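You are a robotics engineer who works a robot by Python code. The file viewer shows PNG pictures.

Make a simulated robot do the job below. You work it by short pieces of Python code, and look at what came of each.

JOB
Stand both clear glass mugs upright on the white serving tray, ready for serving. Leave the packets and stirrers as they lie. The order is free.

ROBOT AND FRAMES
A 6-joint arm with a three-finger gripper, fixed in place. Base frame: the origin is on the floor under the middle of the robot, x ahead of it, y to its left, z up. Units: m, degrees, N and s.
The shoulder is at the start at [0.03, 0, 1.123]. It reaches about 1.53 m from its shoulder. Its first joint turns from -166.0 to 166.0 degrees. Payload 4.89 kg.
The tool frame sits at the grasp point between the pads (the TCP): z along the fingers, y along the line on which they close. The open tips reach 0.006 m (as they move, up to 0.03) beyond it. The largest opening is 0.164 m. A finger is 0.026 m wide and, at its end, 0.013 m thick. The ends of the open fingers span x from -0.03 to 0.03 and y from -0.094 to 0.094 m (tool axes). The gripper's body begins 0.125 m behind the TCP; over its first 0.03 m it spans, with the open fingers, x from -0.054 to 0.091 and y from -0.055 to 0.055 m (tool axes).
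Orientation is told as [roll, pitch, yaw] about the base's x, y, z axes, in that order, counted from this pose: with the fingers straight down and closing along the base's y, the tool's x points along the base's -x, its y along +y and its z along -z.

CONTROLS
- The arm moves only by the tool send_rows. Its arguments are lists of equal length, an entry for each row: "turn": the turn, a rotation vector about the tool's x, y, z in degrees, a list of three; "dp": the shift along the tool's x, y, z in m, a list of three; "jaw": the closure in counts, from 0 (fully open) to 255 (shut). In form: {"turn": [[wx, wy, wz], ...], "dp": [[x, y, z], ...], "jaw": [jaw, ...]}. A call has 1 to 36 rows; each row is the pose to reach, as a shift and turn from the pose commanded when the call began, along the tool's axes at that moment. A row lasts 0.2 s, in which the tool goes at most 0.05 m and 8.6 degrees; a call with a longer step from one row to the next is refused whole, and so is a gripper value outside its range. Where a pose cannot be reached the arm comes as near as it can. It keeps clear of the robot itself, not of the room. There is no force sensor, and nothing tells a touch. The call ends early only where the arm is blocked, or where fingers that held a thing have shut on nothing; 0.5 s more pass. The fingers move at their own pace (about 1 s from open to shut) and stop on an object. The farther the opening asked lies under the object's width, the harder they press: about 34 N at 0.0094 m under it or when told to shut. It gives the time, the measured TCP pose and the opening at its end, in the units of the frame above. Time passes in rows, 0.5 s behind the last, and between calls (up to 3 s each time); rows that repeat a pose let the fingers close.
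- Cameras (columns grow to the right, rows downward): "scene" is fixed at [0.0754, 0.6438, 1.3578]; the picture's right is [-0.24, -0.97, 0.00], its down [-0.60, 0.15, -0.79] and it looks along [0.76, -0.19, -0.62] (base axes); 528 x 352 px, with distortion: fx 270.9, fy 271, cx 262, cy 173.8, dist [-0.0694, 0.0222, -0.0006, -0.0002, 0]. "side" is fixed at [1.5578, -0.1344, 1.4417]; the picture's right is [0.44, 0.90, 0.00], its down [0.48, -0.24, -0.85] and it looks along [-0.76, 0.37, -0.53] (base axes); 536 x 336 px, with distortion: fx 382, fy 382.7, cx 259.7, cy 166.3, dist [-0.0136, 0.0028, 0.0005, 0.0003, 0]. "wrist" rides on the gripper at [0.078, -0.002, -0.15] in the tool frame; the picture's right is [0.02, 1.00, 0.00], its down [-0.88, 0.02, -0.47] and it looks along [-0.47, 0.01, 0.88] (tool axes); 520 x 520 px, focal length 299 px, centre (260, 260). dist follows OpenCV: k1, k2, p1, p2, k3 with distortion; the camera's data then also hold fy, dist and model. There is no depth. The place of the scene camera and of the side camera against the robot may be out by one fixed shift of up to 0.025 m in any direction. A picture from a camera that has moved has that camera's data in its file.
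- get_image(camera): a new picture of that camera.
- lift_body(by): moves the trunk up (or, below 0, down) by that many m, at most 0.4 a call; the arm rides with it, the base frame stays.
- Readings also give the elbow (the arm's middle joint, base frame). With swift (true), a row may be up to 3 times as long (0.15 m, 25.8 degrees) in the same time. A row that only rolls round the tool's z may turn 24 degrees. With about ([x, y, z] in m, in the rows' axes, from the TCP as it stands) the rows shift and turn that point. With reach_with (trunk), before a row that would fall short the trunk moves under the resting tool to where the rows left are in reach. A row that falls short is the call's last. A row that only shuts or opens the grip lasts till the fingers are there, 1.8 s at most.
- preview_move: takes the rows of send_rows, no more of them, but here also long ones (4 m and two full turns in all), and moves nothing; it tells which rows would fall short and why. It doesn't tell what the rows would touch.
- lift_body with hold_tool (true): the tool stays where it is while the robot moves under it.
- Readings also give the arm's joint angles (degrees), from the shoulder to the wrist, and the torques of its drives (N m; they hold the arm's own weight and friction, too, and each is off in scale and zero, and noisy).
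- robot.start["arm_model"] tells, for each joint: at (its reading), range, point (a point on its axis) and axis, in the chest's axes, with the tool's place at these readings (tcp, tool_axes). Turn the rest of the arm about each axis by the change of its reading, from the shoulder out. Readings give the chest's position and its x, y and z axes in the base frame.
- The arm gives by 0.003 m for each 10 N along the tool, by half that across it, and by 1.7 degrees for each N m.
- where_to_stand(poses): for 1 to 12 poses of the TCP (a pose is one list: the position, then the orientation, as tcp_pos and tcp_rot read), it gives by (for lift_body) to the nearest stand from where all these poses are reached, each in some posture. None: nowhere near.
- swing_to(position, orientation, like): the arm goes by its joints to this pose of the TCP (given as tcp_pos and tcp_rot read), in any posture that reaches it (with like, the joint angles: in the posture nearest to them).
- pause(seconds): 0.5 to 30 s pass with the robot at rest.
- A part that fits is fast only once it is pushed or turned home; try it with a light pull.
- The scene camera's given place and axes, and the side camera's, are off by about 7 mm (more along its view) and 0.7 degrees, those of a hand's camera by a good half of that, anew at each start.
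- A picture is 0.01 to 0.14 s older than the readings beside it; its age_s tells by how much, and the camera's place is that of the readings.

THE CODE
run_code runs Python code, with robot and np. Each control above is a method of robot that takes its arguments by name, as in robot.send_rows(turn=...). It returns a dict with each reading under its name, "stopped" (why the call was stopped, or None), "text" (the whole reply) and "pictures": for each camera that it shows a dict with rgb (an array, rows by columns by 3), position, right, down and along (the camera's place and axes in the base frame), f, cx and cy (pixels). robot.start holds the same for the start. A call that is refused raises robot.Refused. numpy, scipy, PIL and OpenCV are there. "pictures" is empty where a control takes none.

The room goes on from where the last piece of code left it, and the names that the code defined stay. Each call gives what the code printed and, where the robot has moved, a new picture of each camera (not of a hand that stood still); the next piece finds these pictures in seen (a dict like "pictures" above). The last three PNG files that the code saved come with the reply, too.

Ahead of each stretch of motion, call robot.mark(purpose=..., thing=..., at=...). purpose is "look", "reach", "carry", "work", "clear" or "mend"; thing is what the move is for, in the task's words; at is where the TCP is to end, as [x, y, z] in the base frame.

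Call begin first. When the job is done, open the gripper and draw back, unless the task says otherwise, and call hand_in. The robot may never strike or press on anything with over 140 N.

Request:
begin()

```text
The code runs in /workdir/runs/start0.
t: 0.0
tcp_pos: [0.6864, -0.2433, 1.019]
tcp_rot: [-0.1, -0.1, 0.0]
opening: 0.1637
joint angles: [20.3, 19.0, 0.0, 132.1, 0.0, 90.0, -20.4]
joint torques: [-0.42, -39.84, -0.8, -23.49, -0.05, 0.07, -0.41]
elbow: [0.2113, -0.0686, 1.6858]
trunk travel left (down, up): [-0.17, 0.22]
chest position: [-0.0003, -0.0, 1.1227]
chest axes: [[1.0, 0.0004, 0.0], [-0.0004, 1.0, 0.0], [0.0, 0.0, 1.0]]
at 0 s; pictures: scene, wrist, side
```

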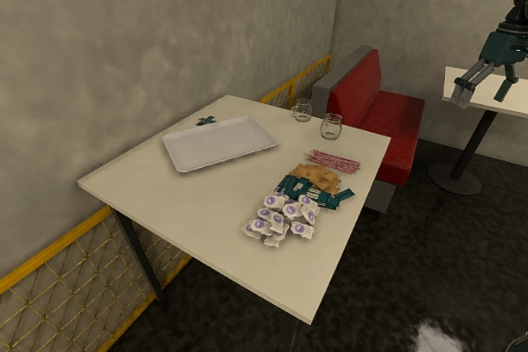

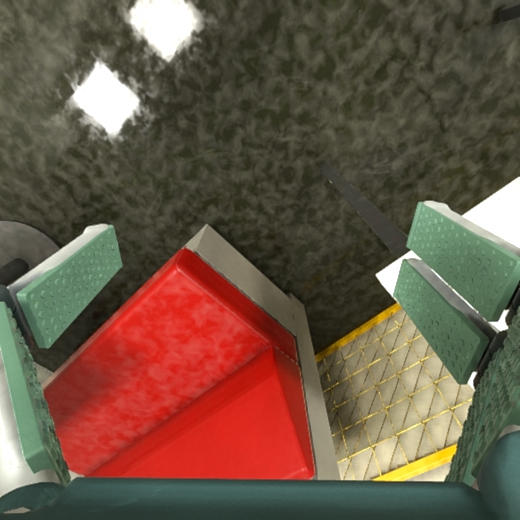

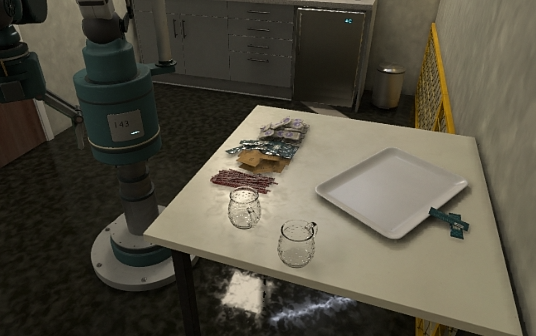

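```python
from PIL import Image
import cv2
print({k:v for k,v in robot.start.items() if k not in('pictures','text')})
P=robot.start['pictures']
for k,p in P.items():
    print(k,{a:b for a,b in p.items() if a!='rgb'})
def crop(p,box,s,name):
    im=Image.fromarray(p['rgb']).crop(box)
    im=im.resize((im.width*s,im.height*s),Image.BICUBIC); im.save(name)
crop(P['scene'],(270,80,380,190),9,'a.png')
crop(P['side'],(195,160,335,280),8,'b.png')
crop(P['side'],(300,130,490,260),6,'c.png')
```

```text
{'stopped': None, 't': 0.0, 'tcp_pos': [0.6864, -0.2433, 1.019], 'tcp_rot': [-0.1, -0.1, 0.0], 'opening': 0.1637, 'joint angles': [20.3, 19.0, 0.0, 132.1, 0.0, 90.0, -20.4], 'joint torques': [-0.42, -39.84, -0.8, -23.49, -0.05, 0.07, -0.41], 'elbow': [0.2113, -0.0686, 1.6858], 'trunk travel left (down, up)': [-0.17, 0.22], 'chest position': [-0.0003, -0.0, 1.1227], 'chest axes': [[1.0, 0.0004, 0.0], [-0.0004, 1.0, 0.0], [0.0, 0.0, 1.0]], 'arm_model': {'at': [20.34, 19.04, 0.0, 132.08, 0.0, 90.0, -20.37], 'range': [[-164.0, 164.0], [-52.0, 84.0], [0.0, 0.0], [28.0, 167.0], [-164.0, 164.0], [-115.0, 115.0], [-172.0, 172.0]], 'point': [[0.03, 0.0, -0.178], [0.03, 0.0, 0.0], [0.0844, -0.0202, 0.1681], [0.2114, -0.0673, 0.5604], [0.5922, -0.2084, 0.1937], [0.686, -0.2432, 0.1937], [0.686, -0.2432, 0.1287]], 'axis': [[0.0, 0.0, -1.0], [0.0, 0.0, 0.0], [0.0, 0.0, 0.0], [0.0, 0.0, 0.0], [0.9376, -0.3476, 0.0], [0.3476, 0.9376, 0.0], [0.0001, 0.0, -1.0]], 'slides': [False, False, False, False, False, False, False], 'tcp': [0.686, -0.2432, -0.1033], 'tool_axes': [[-1.0, -0.0004, -0.0001], [-0.0004, 1.0, 0.0], [0.0001, 0.0, -1.0]]}}
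scene {'position': array([0.0754, 0.6438, 1.3578]), 'right': array([-0.236 , -0.9717,  0.    ]), 'down': array([-0.6008,  0.1459, -0.786 ]), 'along': array([ 0.7637, -0.1855, -0.6183]), 'f': 270.9, 'cx': 262.0, 'cy': 173.8, 'fy': 271.0, 'dist': array([-0.0694,  0.0222, -0.0006, -0.0002,  0.    ]), 'model': 'radial', 'age_s': 0.104}
wrist {'position': array([ 0.6075, -0.2444,  1.1684]), 'right': array([-0.0228,  0.9997,  0.0014]), 'down': array([0.8802, 0.0193, 0.4743]), 'along': array([ 0.4741,  0.012 , -0.8804]), 'f': 298.6, 'cx': 260.0, 'cy': 260.0, 'age_s': 0.117}
side {'position': array([ 1.5578, -0.1344,  1.4417]), 'right': array([0.4421, 0.897 , 0.    ]), 'down': array([ 0.477 , -0.2351, -0.8469]), 'along': array([-0.7596,  0.3744, -0.5318]), 'f': 382.0, 'cx': 259.7, 'cy': 166.3, 'fy': 382.7, 'dist': array([-0.0136,  0.0028,  0.0005,  0.0003,  0.    ]), 'model': 'radial', 'age_s': 0.098}
at 0 s; pictures: a.png, b.png, c.png
```

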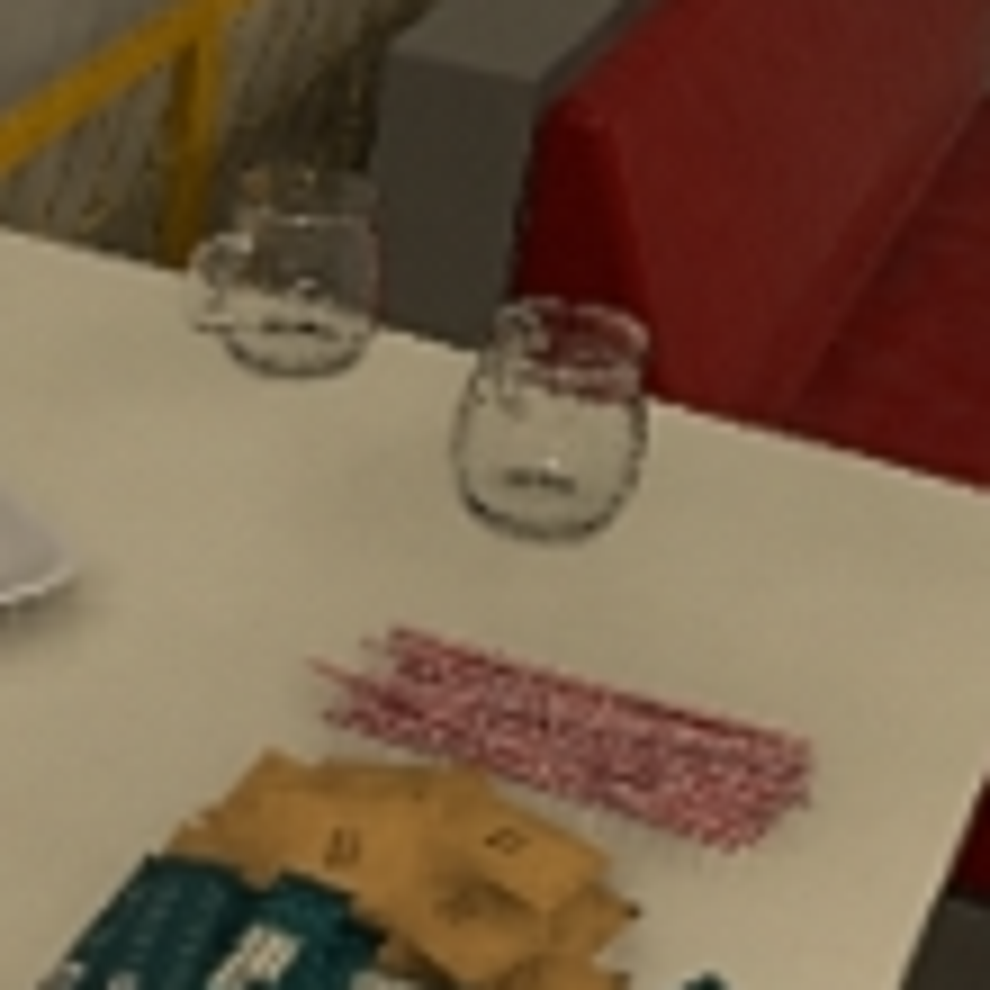

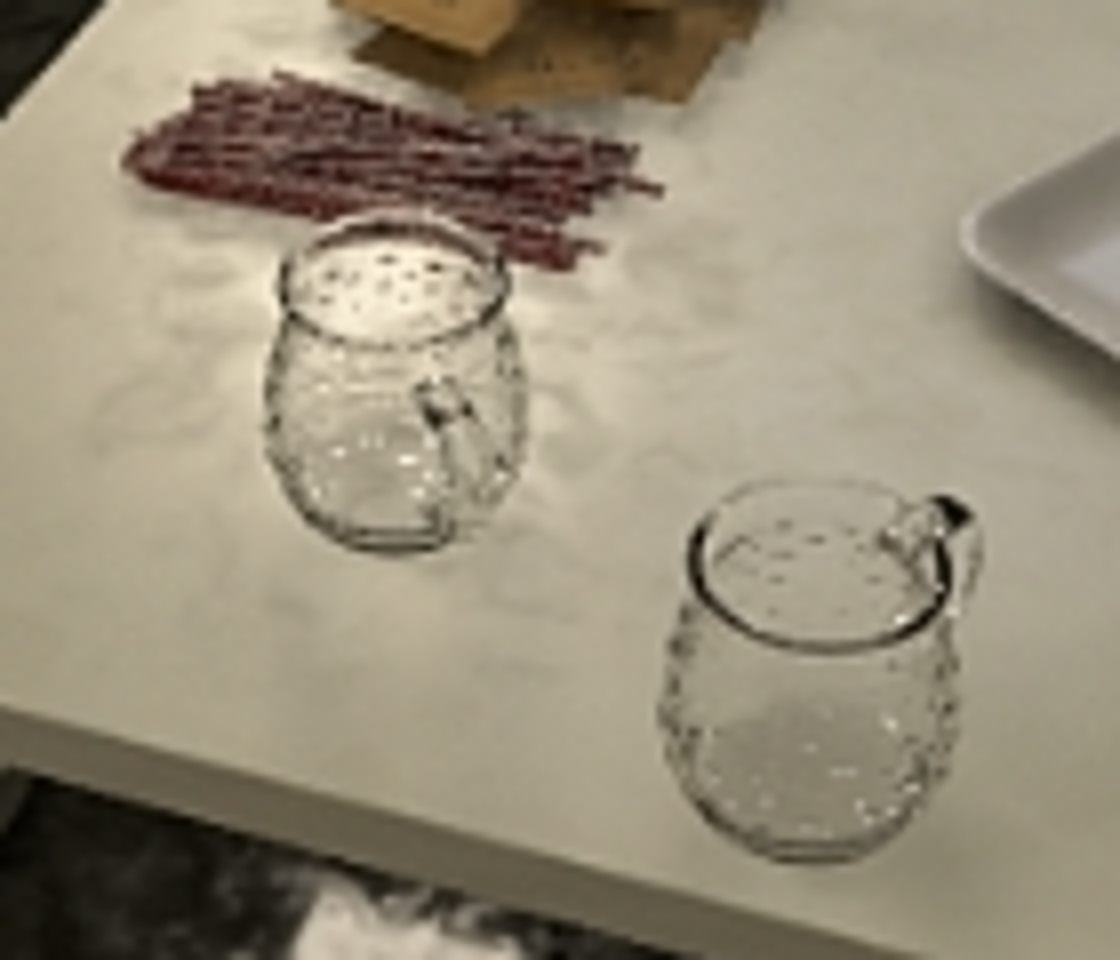

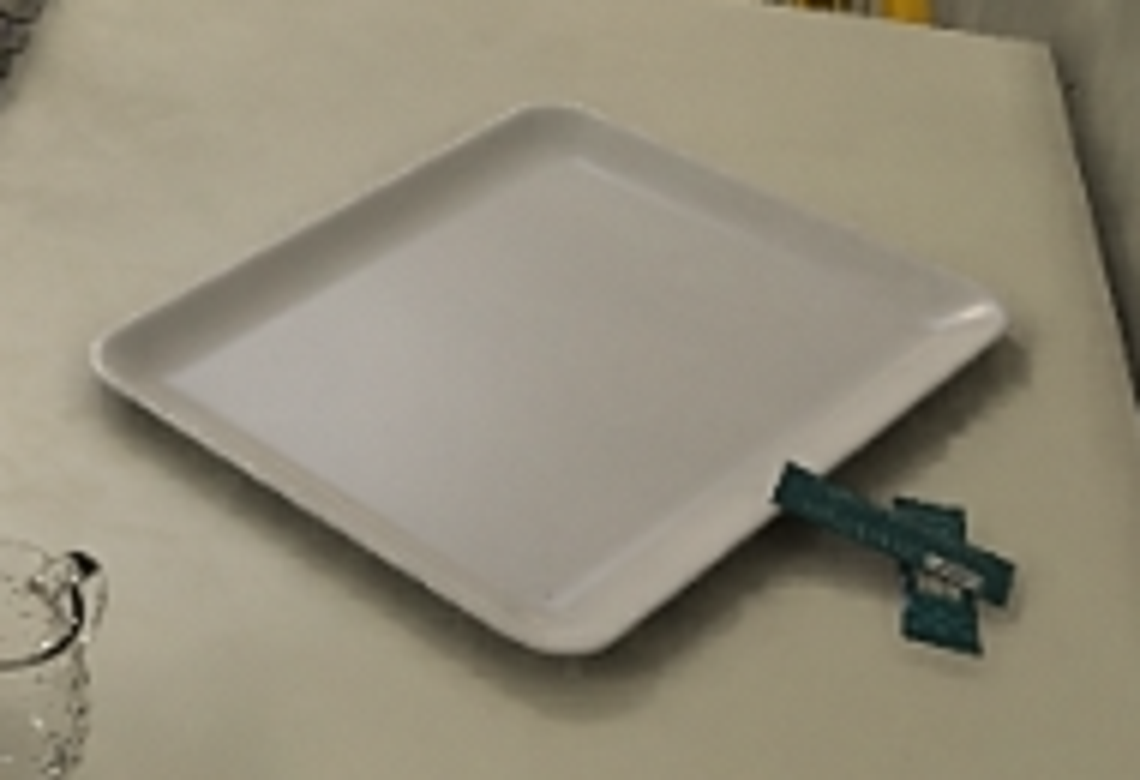

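```python
def avg(cam,n=6):
    ims=[]
    for i in range(n):
        r=robot.get_image(camera=cam); p=r['pictures'][cam]; ims.append(p['rgb'].astype(float))
    q=dict(p); q['rgb']=np.clip(np.mean(ims,0),0,255).astype(np.uint8); return q
S=avg('scene'); D=avg('side'); W0=avg('wrist',2)
crop(S,(60,70,410,340),4,'a.png')
crop(D,(130,90,536,336),3,'b.png')
crop(S,(150,100,290,190),8,'c.png')
```

```text
at 0 s; pictures: a.png, b.png, c.png
```

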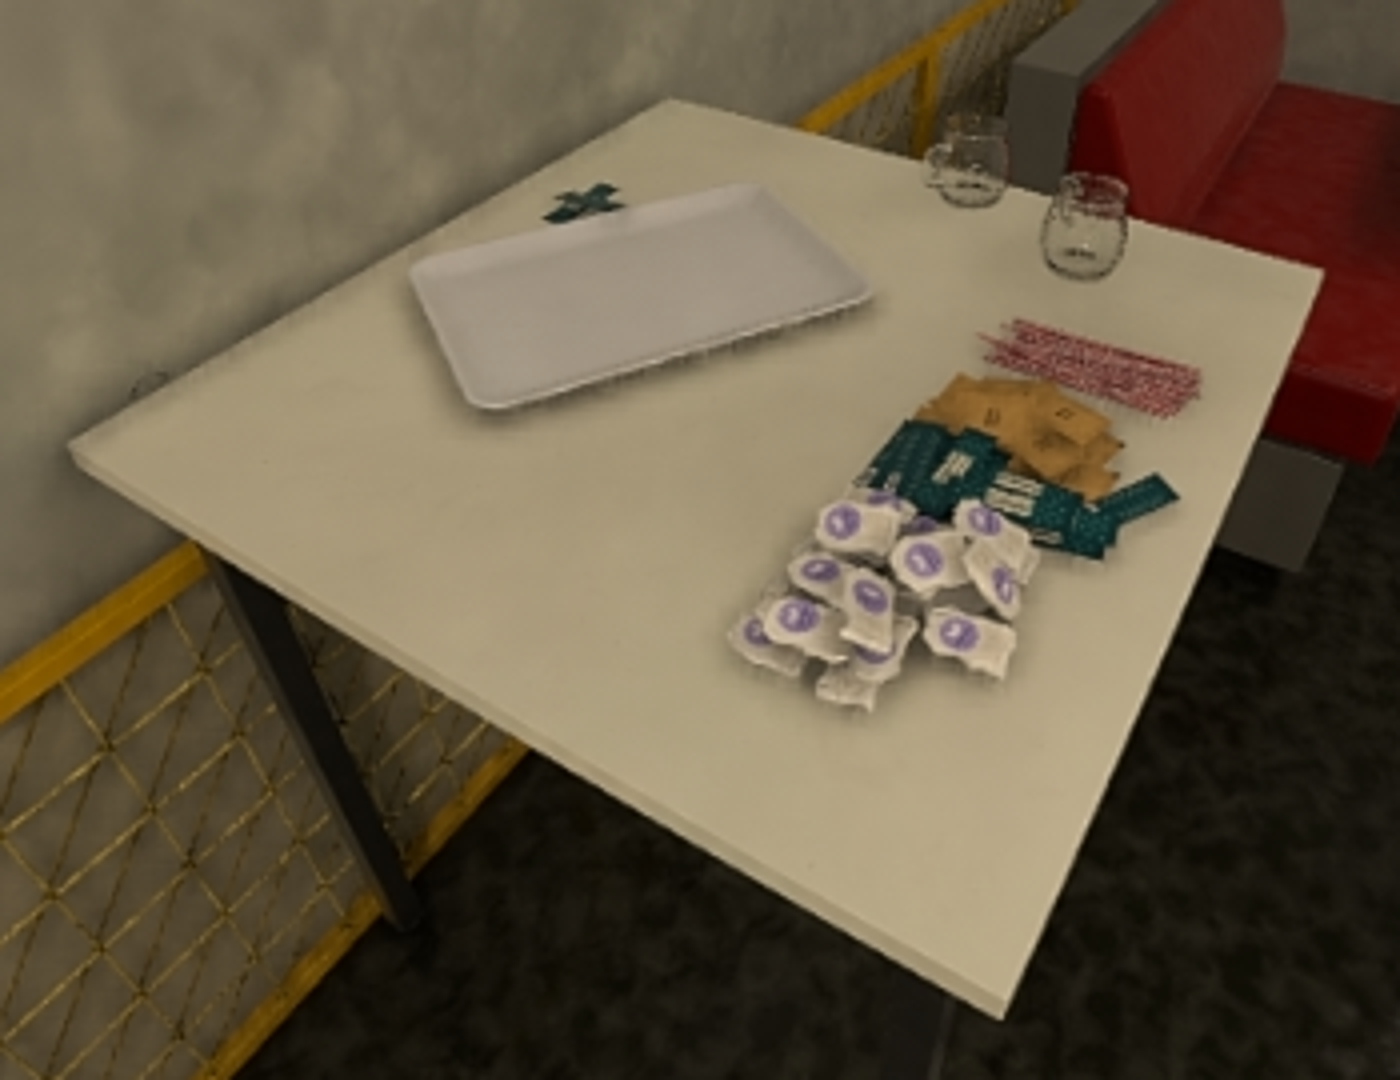

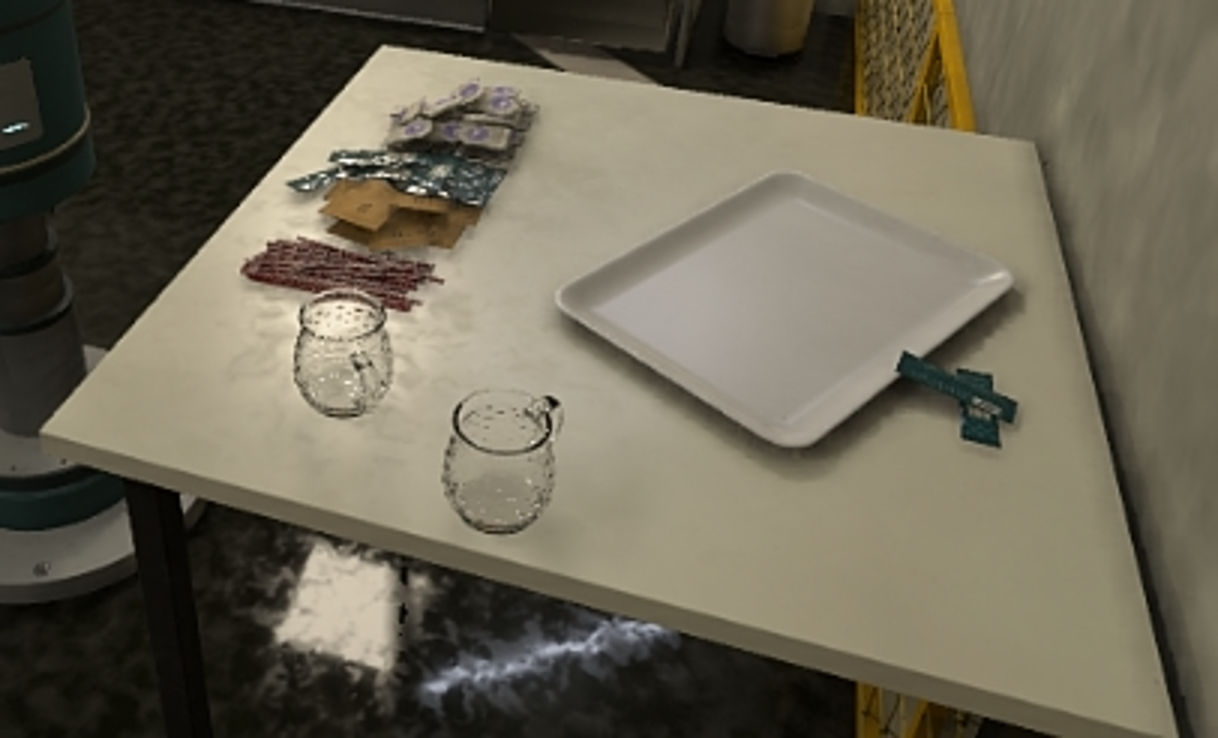

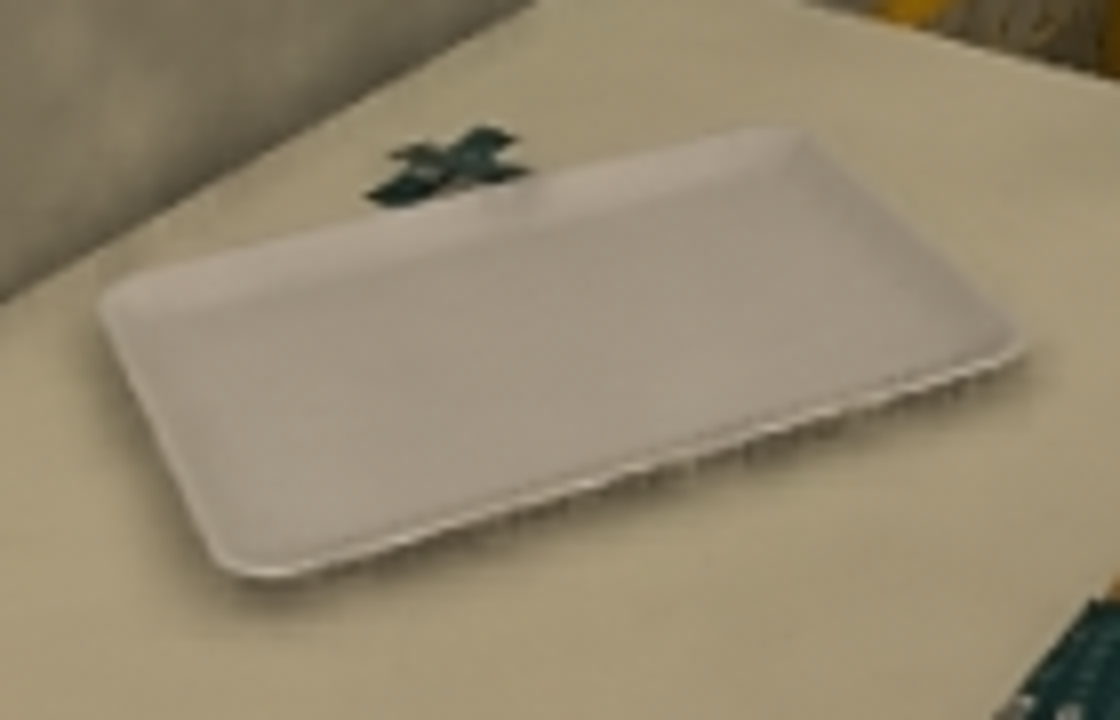

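```python
def ray(p,uv):
    K=np.array([[p['f'],0,p['cx']],[0,p.get('fy',p['f']),p['cy']],[0,0,1]])
    d=np.array(p.get('dist',np.zeros(5)),float)
    x,y=cv2.undistortPoints(np.array([[uv]],float),K,d)[0,0]
    v=x*np.array(p['right'])+y*np.array(p['down'])+np.array(p['along'])
    return np.array(p['position'],float),v/np.linalg.norm(v)
def proj(p,X):
    X=np.atleast_2d(np.array(X,float))-p['position']
    c=np.c_[X@p['right'],X@p['down'],X@p['along']]
    K=np.array([[p['f'],0,p['cx']],[0,p.get('fy',p['f']),p['cy']],[0,0,1]])
    return cv2.projectPoints(c,np.zeros(3),np.zeros(3),K,np.array(p.get('dist',np.zeros(5)),float))[0][:,0]
def tri(*obs):
    A=np.zeros((3,3));b=np.zeros(3);R=[ray(*o) for o in obs]
    for o,v in R:
        M=np.eye(3)-np.outer(v,v);A+=M;b+=M@o
    X=np.linalg.solve(A,b)
    return X,[np.linalg.norm(np.cross(X-o,v)) for o,v in R]
def onz(p,uv,z):
    o,v=ray(p,uv);return o+v*(z-o[2])/v[2]
def C(x0,y0,s): return lambda u,v:(x0+(u+.5)/s-.5,y0+(v+.5)/s-.5)
sa=C(60,70,4);db=C(130,90,3)
np.set_printoptions(precision=4,suppress=True)
pairs={'c_nearRobotMug':(sa(1324,271),db(40,432)),'c_near':(sa(1006,998),db(383,44)),'c_far':(sa(67,444),db(1034,142)),
'tray1':(sa(876,293),db(555,298)),'tray2':(sa(480,409),db(785,171)),'tray3':(sa(410,270),db(1015,280)),'tray4':(sa(752,183),db(795,447))}
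s1=C(270,80,9);d1=C(195,160,8)
pairs['rimA']=(s1(572,338),d1(394,278));pairs['rimB']=(s1(308,192),d1(820,563))
pairs['botA']=(s1(541,500),d1(390,500));pairs['botB']=(s1(297,342),d1(812,800))
pairs['pk']=(sa(1170,483),db(292,186))
for k,(a,b) in pairs.items(): print(k,*tri((S,a),(D,b)))
print(tri((S,sa(1324,271)),(W0,(376,275))),tri((D,db(40,432)),(W0,(376,275))))
crop(W0,(340,160,520,320),6,'a.png')
crop(S,(285,90,350,150),16,'b.png')
crop(D,(220,178,325,275),11,'c.png')
```

```text
c_nearRobotMug [ 0.8375 -0.0727  0.8272] [np.float64(0.011926848048519666), np.float64(0.011926848048519807)]
c_near [0.2681 0.4965 0.8341] [np.float64(0.0052442630153922915), np.float64(0.005244263015392438)]
c_far [0.8328 1.0596 0.8253] [np.float64(0.0034402211037737425), np.float64(0.0034402211037738834)]
tray1 [0.8693 0.3808 0.8403] [np.float64(0.008733469917787534), np.float64(0.008733469917787425)]
tray2 [0.7775 0.7322 0.8406] [np.float64(0.006115667097444305), np.float64(0.006115667097444035)]
tray3 [1.0221 0.7972 0.832 ] [np.float64(0.008857903913259272), np.float64(0.008857903913259111)]
tray4 [1.1108 0.4447 0.8379] [np.float64(0.01168478903967547), np.float64(0.01168478903967536)]
rimA [0.8956 0.1624 0.9076] [np.float64(0.010887788221730341), np.float64(0.01088778822173037)]
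rimB [1.0552 0.2154 0.9066] [np.float64(0.013563354504926567), np.float64(0.01356335450492661)]
botA [0.9003 0.1591 0.8277] [np.float64(0.012771145313351188), np.float64(0.012771145313351093)]
botB [1.0622 0.212  0.8279] [np.float64(0.012295917502266596), np.float64(0.012295917502266414)]
pk [0.5782 0.2429 0.8377] [np.float64(0.008805604937302095), np.float64(0.008805604937301975)]
(array([ 0.834 , -0.0692,  0.8129]), [np.float64(0.013757518457497848), np.float64(0.013757518457497805)]) (array([ 0.8157, -0.0807,  0.8185]), [np.float64(0.0002772587709638946), np.float64(0.0002772587709638963)])
at 0 s; pictures: a.png, b.png, c.png
```

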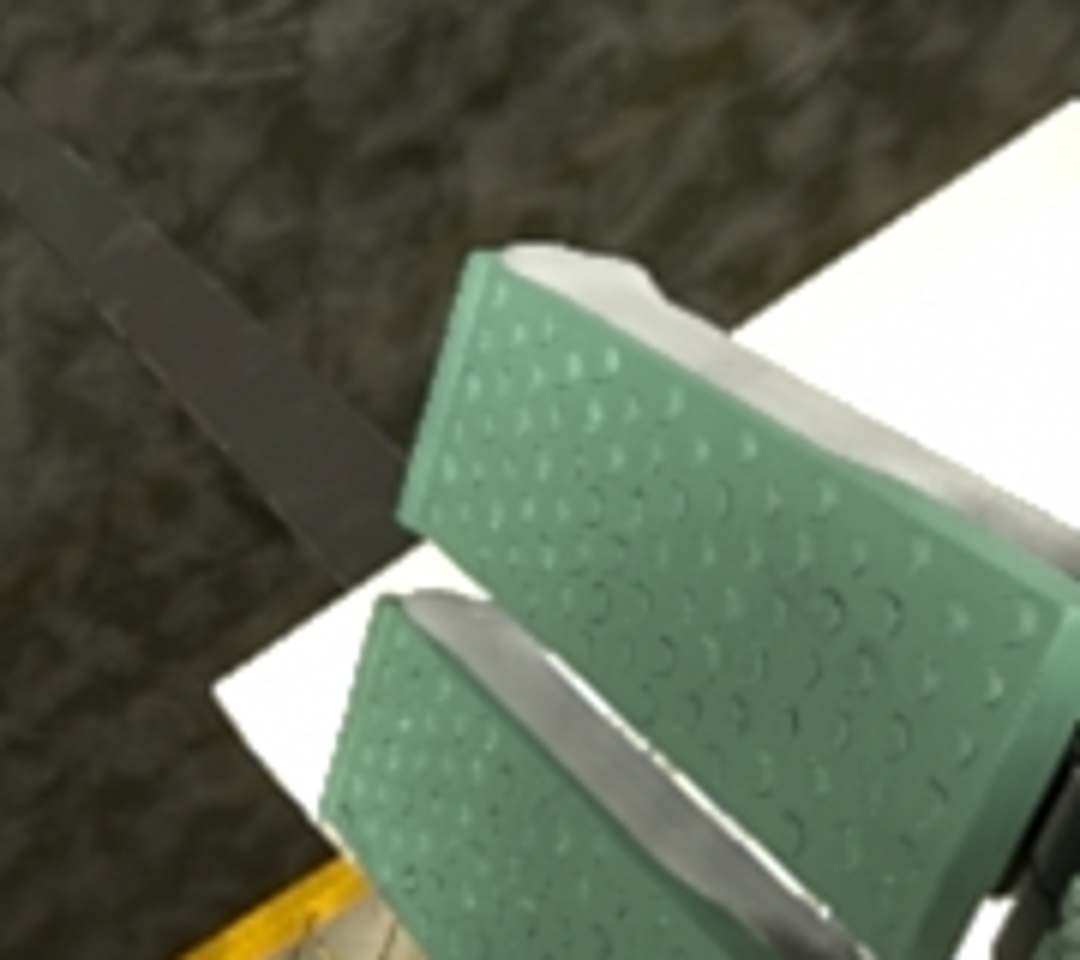

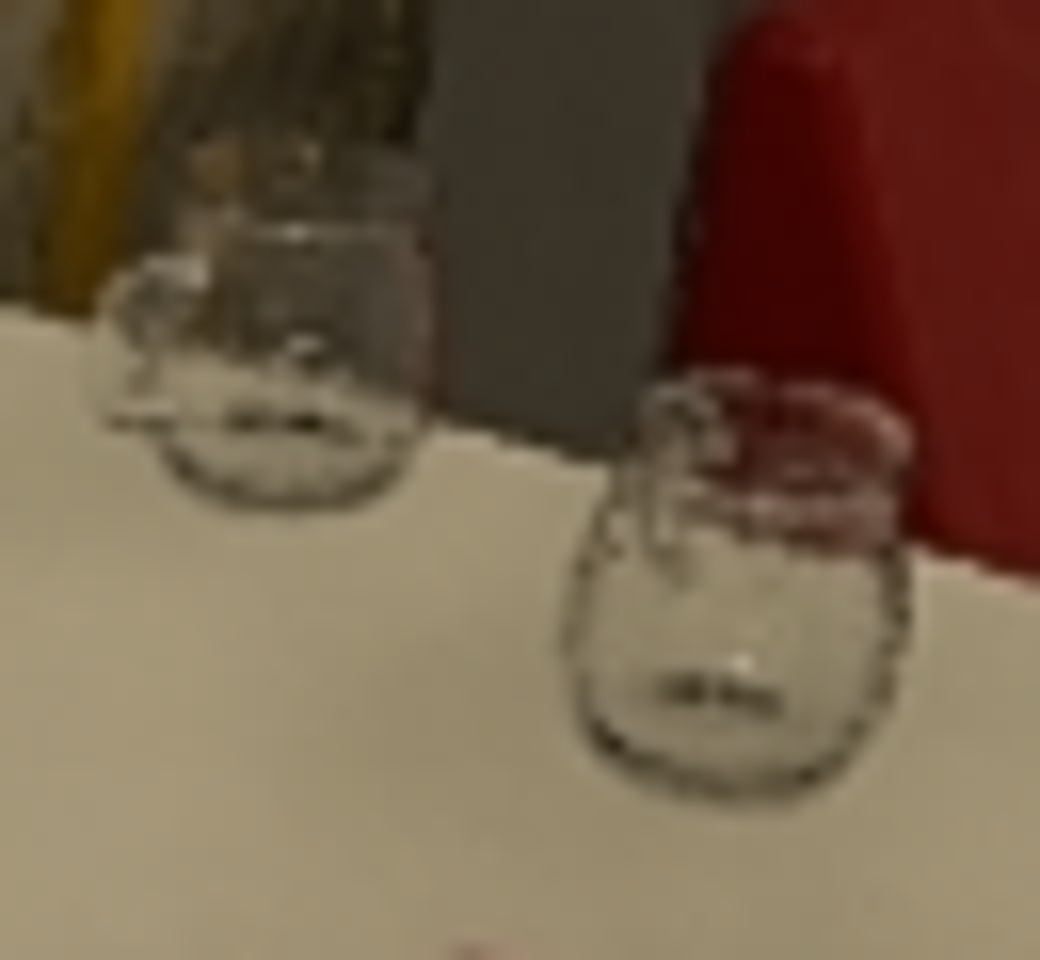

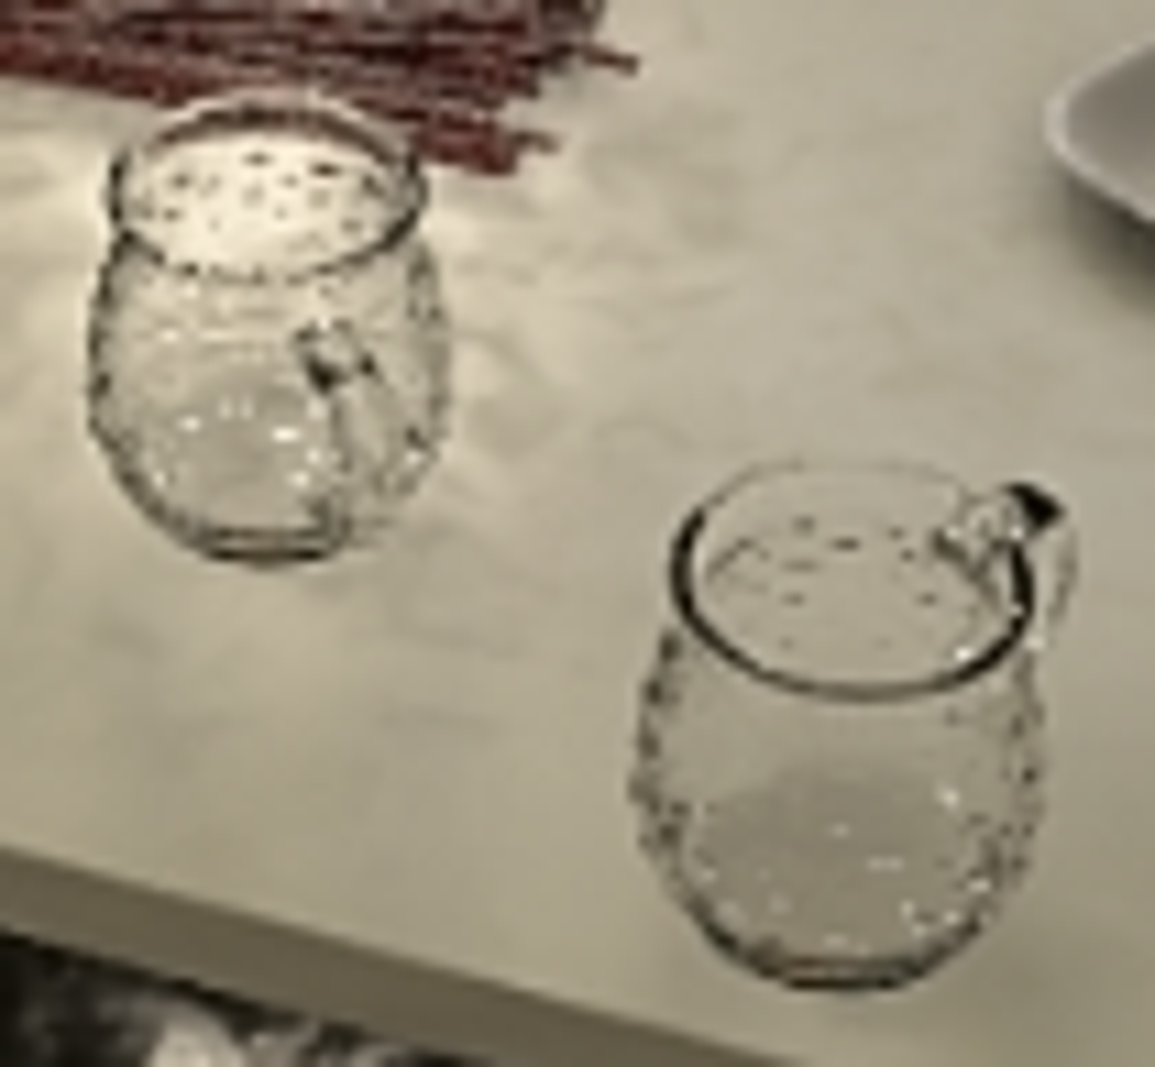

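```python
from scipy.spatial.transform import Rotation as Ro
from scipy.optimize import least_squares
def adj(p,dt,dr,local=False):
    q=dict(p);M=np.array([p['right'],p['down'],p['along']]).T
    U,_,Vt=np.linalg.svd(M);M=U@Vt
    M2=M@Ro.from_rotvec(dr).as_matrix()
    q['right'],q['down'],q['along']=M2.T
    q['position']=np.array(p['position'])+(M@dt if local else dt);return q
obs={k:{'S':a,'D':b} for k,(a,b) in pairs.items() if not k.startswith('bot')}
obs['c_nearRobotMug']['W0']=C(340,160,6)(212,688)
cams={'S':S,'D':D,'W0':W0}
sig={'tray1':1.2,'tray2':1.5,'tray3':1.2,'tray4':1.5,'pk':1.5}
flat=['c_nearRobotMug','c_near','c_far']
def BA():
    ks=list(obs)
    def mk(x):
        o={}
        for n,c in cams.items():
            if n[0]=='S':o[n]=adj(c,x[0:3]+x[18:21],x[3:6])
            elif n[0]=='D':o[n]=adj(c,x[6:9]+x[18:21],x[9:12])
            else:o[n]=adj(c,x[12:15],x[15:18],True)
        return o
    def res(x):
        cs=mk(x);r=[x[0:3]/.007,x[3:6]/.008,x[6:9]/.007,x[9:12]/.008,x[12:15]/.003,x[15:18]/.005,x[18:21]/.012]
        for i,k in enumerate(ks):
            X=x[22+3*i:25+3*i]
            for n,uv in obs[k].items(): r.append((proj(cs[n],X)[0]-uv)/sig.get(k,.6))
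            if k in flat:r.append([(X[2]-x[21])/.0005])
        return np.concatenate(r)
    x0=np.r_[np.zeros(21),.825,np.concatenate([tri(*[(cams[n],uv) for n,uv in obs[k].items()])[0] for k in ks])]
    s=least_squares(res,x0,x_scale=.01);x=s.x;sd=np.sqrt(np.diag(np.linalg.inv(s.jac.T@s.jac)))
    print('cost',s.cost,'table z',x[21],sd[21]);print(x[:21].reshape(-1,3))
    pts={k:x[22+3*i:25+3*i] for i,k in enumerate(ks)}
    for i,k in enumerate(ks):print(k,pts[k],sd[22+3*i:25+3*i])
    return x,mk(x),pts
x,cs,pts=BA()
s2=C(285,90,16);d2=C(220,178,11)
hA=tri((cs['S'],s2(680,410)),(cs['D'],d2(345,375)));hB=tri((cs['S'],s2(140,285)),(cs['D'],d2(1035,505)))
for h,k in((hA,'rimA'),(hB,'rimB')):
    d=h[0]-pts[k];print(h,d,np.degrees(np.arctan2(d[1],d[0])))
R0=np.diag([-1.,1,-1])
def RR(yaw):return Ro.from_euler('z',yaw,degrees=True).as_matrix()@R0
cmd={'p':np.array([0.686,-0.2432,1.0192]),'yaw':0.,'jaw':0}
def rows(L):
    R=RR(cmd['yaw'])
    return dict(turn=[np.degrees(Ro.from_matrix(R.T@RR(y)).as_rotvec()).tolist() for p,y,j in L],dp=[(R.T@(np.array(p)-cmd['p'])).tolist() for p,y,j in L],jaw=[int(round(j)) for p,y,j in L])
print(robot.preview_move(**rows([((.885,.155,1.0),0,0),((.885,.155,.865),0,0),((.885,.155,.98),0,0),((.92,.65,.98),0,0),((.92,.65,.87),0,0),((.92,.65,1.0),0,0),((1.05,.21,1.0),-60,0),((1.05,.21,.865),-60,0),((.96,.52,.87),-60,0)]))['text'])
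```

```text
cost 4.9688076717911045 table z 0.8128236920911192 0.01124389746050138
[[-0.0038 -0.0031 -0.0023]
 [-0.0033  0.0137  0.0057]
 [ 0.0005  0.0039  0.0006]
 [-0.0101 -0.0019 -0.0043]
 [-0.0002  0.0007  0.    ]
 [-0.0008 -0.0002  0.0003]
 [-0.0098  0.0022 -0.0048]]
c_nearRobotMug [ 0.8193 -0.0794  0.8128] [0.0072 0.0061 0.0112]
c_near [0.2573 0.4922 0.8129] [0.0082 0.0076 0.0113]
c_far [0.8293 1.0511 0.8128] [0.0093 0.0103 0.0112]
tray1 [0.8623 0.373  0.8277] [0.0088 0.0079 0.0116]
tray2 [0.7739 0.7247 0.827 ] [0.0097 0.0093 0.0119]
tray3 [1.0181 0.7864 0.8208] [0.0094 0.0098 0.0117]
tray4 [1.1048 0.434  0.8277] [0.0093 0.0092 0.0122]
rimA [0.883  0.1559 0.895 ] [0.0078 0.0068 0.0112]
rimB [1.0449 0.2063 0.8954] [0.0079 0.0072 0.0114]
pk [0.5659 0.2371 0.8225] [0.0091 0.0077 0.0119]
(array([0.9316, 0.1532, 0.8793]), [np.float64(0.0010811355038340864), np.float64(0.0010811355038341124)]) [ 0.0485 -0.0027 -0.0157] -3.2127332256735617
(array([1.0284, 0.2591, 0.88  ]), [np.float64(0.0003203277671838302), np.float64(0.00032032776718385613)]) [-0.0165  0.0527 -0.0154] 107.4064033625133
every row is in reach
at 0 s; pictures: scene, wrist, side
```

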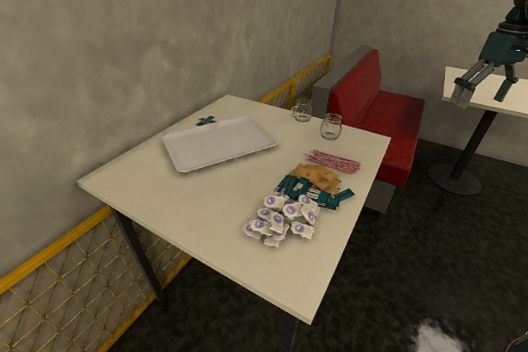

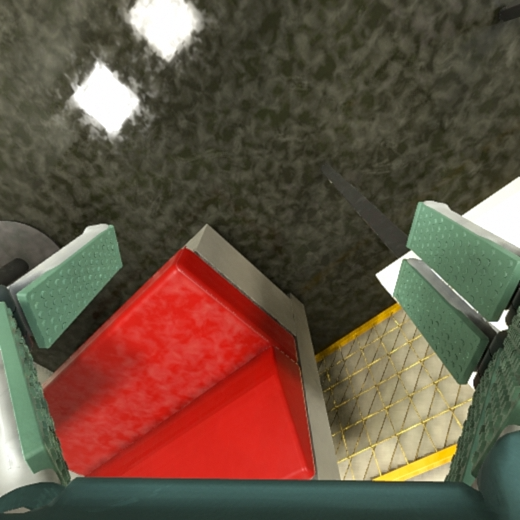

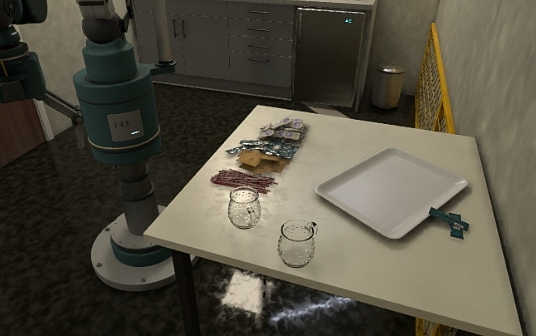

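```python
def send(L):
    r=robot.send_rows(**rows(L))
    print(r['text'])
    if not r['stopped']:
        cmd.update(p=np.array(L[-1][0],float),yaw=L[-1][1],jaw=L[-1][2])
    return r
def ease(n,a=.3):
    t=np.linspace(0,1,2001);v=np.minimum(1,np.minimum(t,1-t)/a);v=np.sin(v*np.pi/2)
    s=np.cumsum(v);s=(s-s[0])/(s[-1]-s[0]);return np.interp(np.arange(1,n+1)/n,t,s)
def line(p,yaw,jaw,n):
    p=np.array(p,float)
    return [(cmd['p']+(p-cmd['p'])*s,cmd['yaw']+(yaw-cmd['yaw'])*s,cmd['jaw']+(jaw-cmd['jaw'])*s) for s in ease(n)]
def steps(L):
    Q=np.array([cmd['p']]+[l[0] for l in L]);return np.linalg.norm(np.diff(Q,axis=0),axis=1)
L=line((.883,.156,.97),-3,50,14);print(steps(L).max())
robot.mark(purpose='reach',thing='near clear glass mug',at=[.883,.156,.857])
r=send(L)
W1=avg('wrist',4);S1=avg('scene');D1=avg('side')
crop(W1,(0,0,520,520),2,'a.png');crop(D1,(170,80,340,280),5,'b.png');crop(S1,(280,20,400,160),7,'c.png')
```

```text
0.04091060490599614
t: 3.3
tcp_pos: [0.881, 0.1569, 0.9695]
tcp_rot: [-0.2, 0.1, -2.8]
opening: 0.1336
joint angles: [-10.5, 35.0, 0.0, 128.6, -0.1, 90.2, 13.3]
joint torques: [-0.81, -55.01, -1.59, -23.96, 0.04, 0.02, -0.1]
elbow: [0.3642, 0.061, 1.609]
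joints allow a turn about the tool's z of: [150.0, -180.0]
trunk travel left (down, up): [-0.17, 0.22]
chest position: [-0.0003, -0.0, 1.1227]
chest axes: [[1.0, 0.0001, 0.0], [-0.0001, 1.0, 0.0], [0.0, 0.0, 1.0]]
at 3 s; pictures: scene, wrist, side, a.png, b.png, c.png
```

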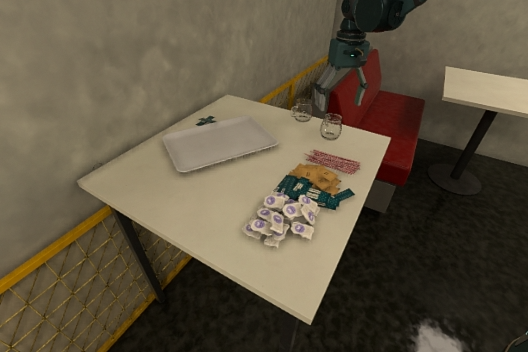

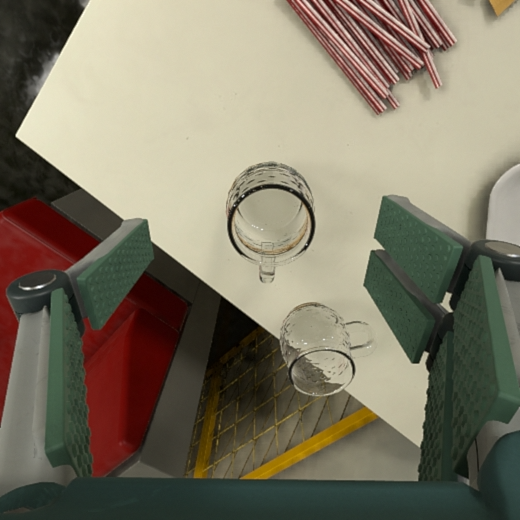

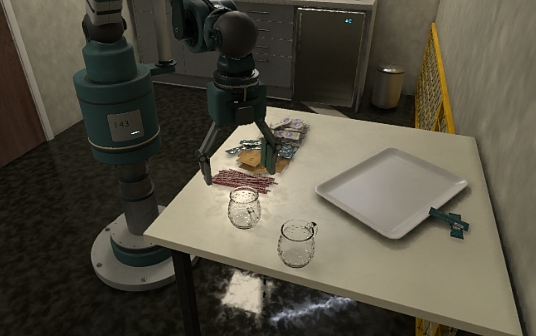

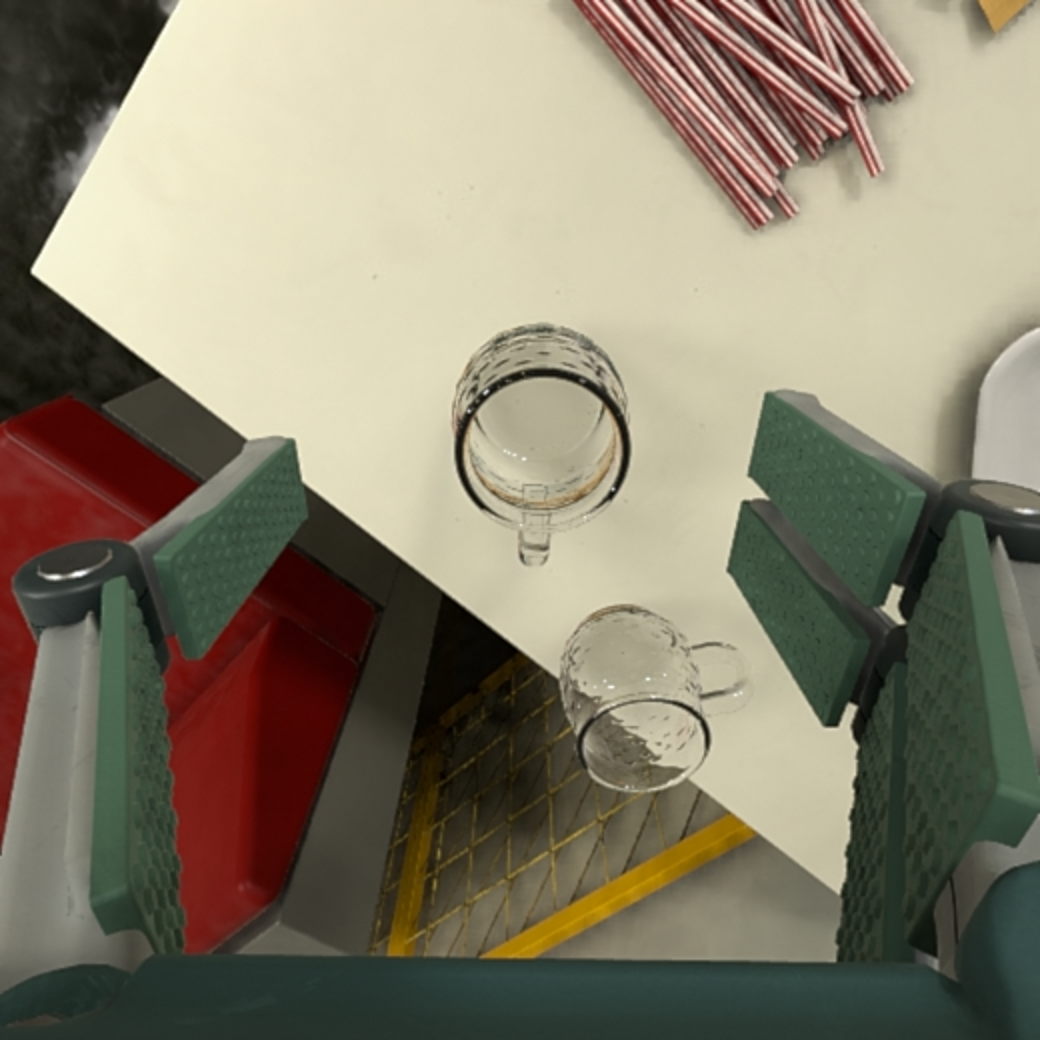

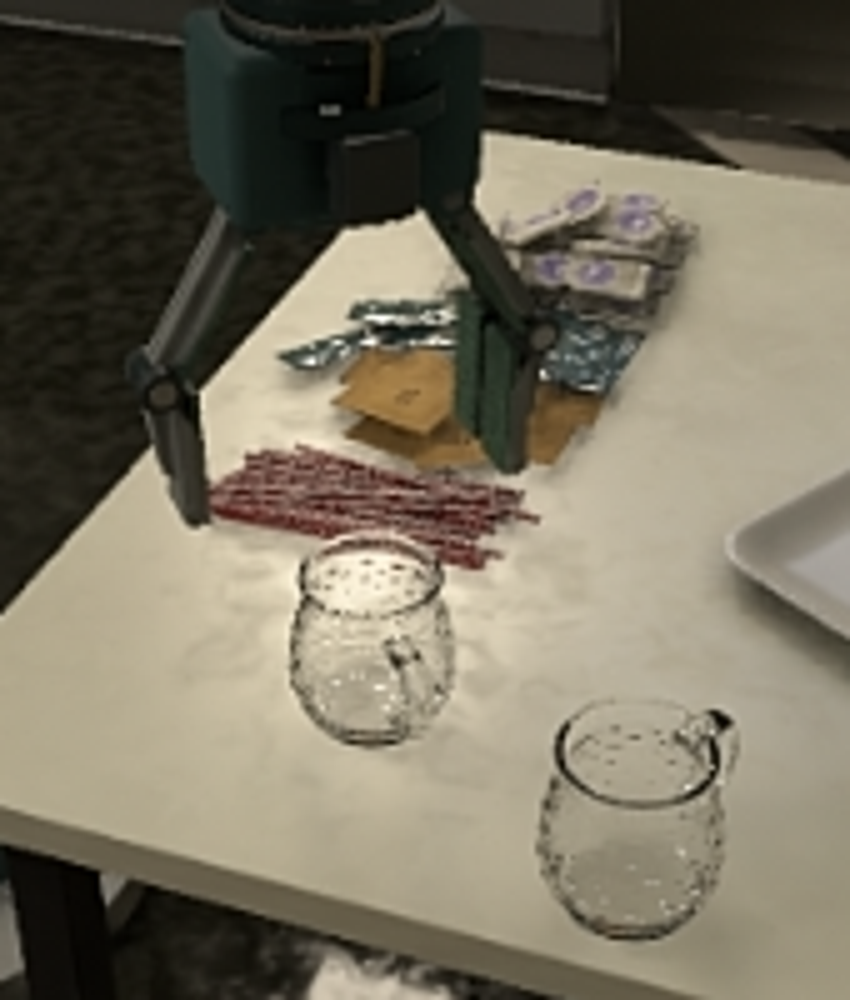

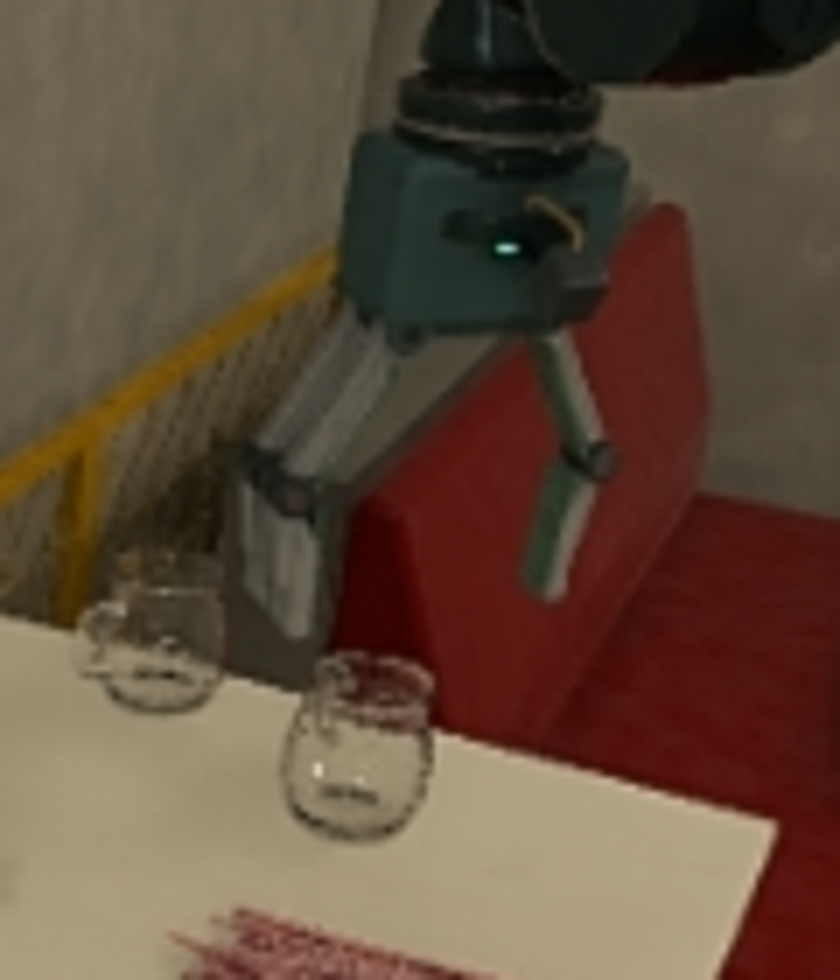

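```python
w=C(0,0,2);cams['W1']=W1
obs['c_nearRobotMug']['W1']=w(31,271)
obs['rimA']['W1']=w(542,455);obs['rimB']['W1']=w(643,747)
obs['stir']={'W1':w(877,173),'D':d1(662,190),'S':s1(308,662)};sig['stir']=.8
obs['hA']={'W1':w(534,552),'S':s2(680,410),'D':d2(345,375)};sig['hA']=2
obs['hB']={'W1':w(738,698),'S':s2(140,285),'D':d2(1035,505)};sig['hB']=2
x,cs,pts=BA()
crop(W1,(215,150,325,295),8,'a.png');crop(W1,(270,290,390,405),8,'b.png')
# finger tips in tool frame
tp=np.array(r['tcp_pos']);Rt=Ro.from_euler('xyz',r['tcp_rot'],degrees=True).as_matrix()@R0
for uv,sg in((w(294,439),-1),(w(306,518),-1),(w(192,660),-1),(w(766,393),1),(w(748,474),1),(w(743,502),1),(w(727,569),1),(w(826,725),1)):
    o,v=ray(W1,uv);o=Rt.T@(o-tp);v=Rt.T@v
    print(o+v*(sg*.0668-o[1])/v[1])
```

```text
cost 20.925690386856918 table z 0.8084142864527741 0.0031443271077083784
[[-0.0119  0.0058 -0.0042]
 [-0.0048  0.0165  0.0083]
 [ 0.0126 -0.0021  0.006 ]
 [-0.0163 -0.0001 -0.0007]
 [-0.0014 -0.0001  0.0004]
 [-0.0066  0.0005  0.0112]
 [ 0.0023  0.0108  0.0052]]
c_nearRobotMug [ 0.8277 -0.077   0.8083] [0.0033 0.0036 0.0031]
c_near [0.2646 0.5062 0.8085] [0.005  0.0046 0.0032]
c_far [0.8488 1.074  0.8085] [0.0056 0.0057 0.0032]
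tray1 [0.8782 0.3841 0.8261] [0.0056 0.0048 0.0047]
tray2 [0.7909 0.7414 0.8244] [0.0067 0.0058 0.0054]
tray3 [1.0393 0.8036 0.8186] [0.0058 0.0059 0.0049]
tray4 [1.1252 0.4458 0.8263] [0.0059 0.0059 0.0059]
rimA [0.8969 0.1641 0.8948] [0.0032 0.0031 0.0034]
rimB [1.0642 0.2143 0.8974] [0.0035 0.0032 0.0034]
pk [0.5765 0.2465 0.8206] [0.0064 0.0054 0.0052]
stir [0.8018 0.3132 0.8201] [0.0033 0.0036 0.0038]
hA [0.9503 0.1597 0.8816] [0.0042 0.0036 0.005 ]
hB [1.0474 0.2676 0.8811] [0.0046 0.0039 0.0046]
[ 0.0129 -0.0668  0.017 ]
[-0.013  -0.0668  0.0161]
[-0.0079 -0.0668 -0.0553]
[0.0312 0.0668 0.0112]
[0.007  0.0668 0.0113]
[-0.0018  0.0668  0.0105]
[-0.0261  0.0668  0.0114]
[-0.0223  0.0668 -0.0565]
at 3 s; pictures: a.png, b.png
```

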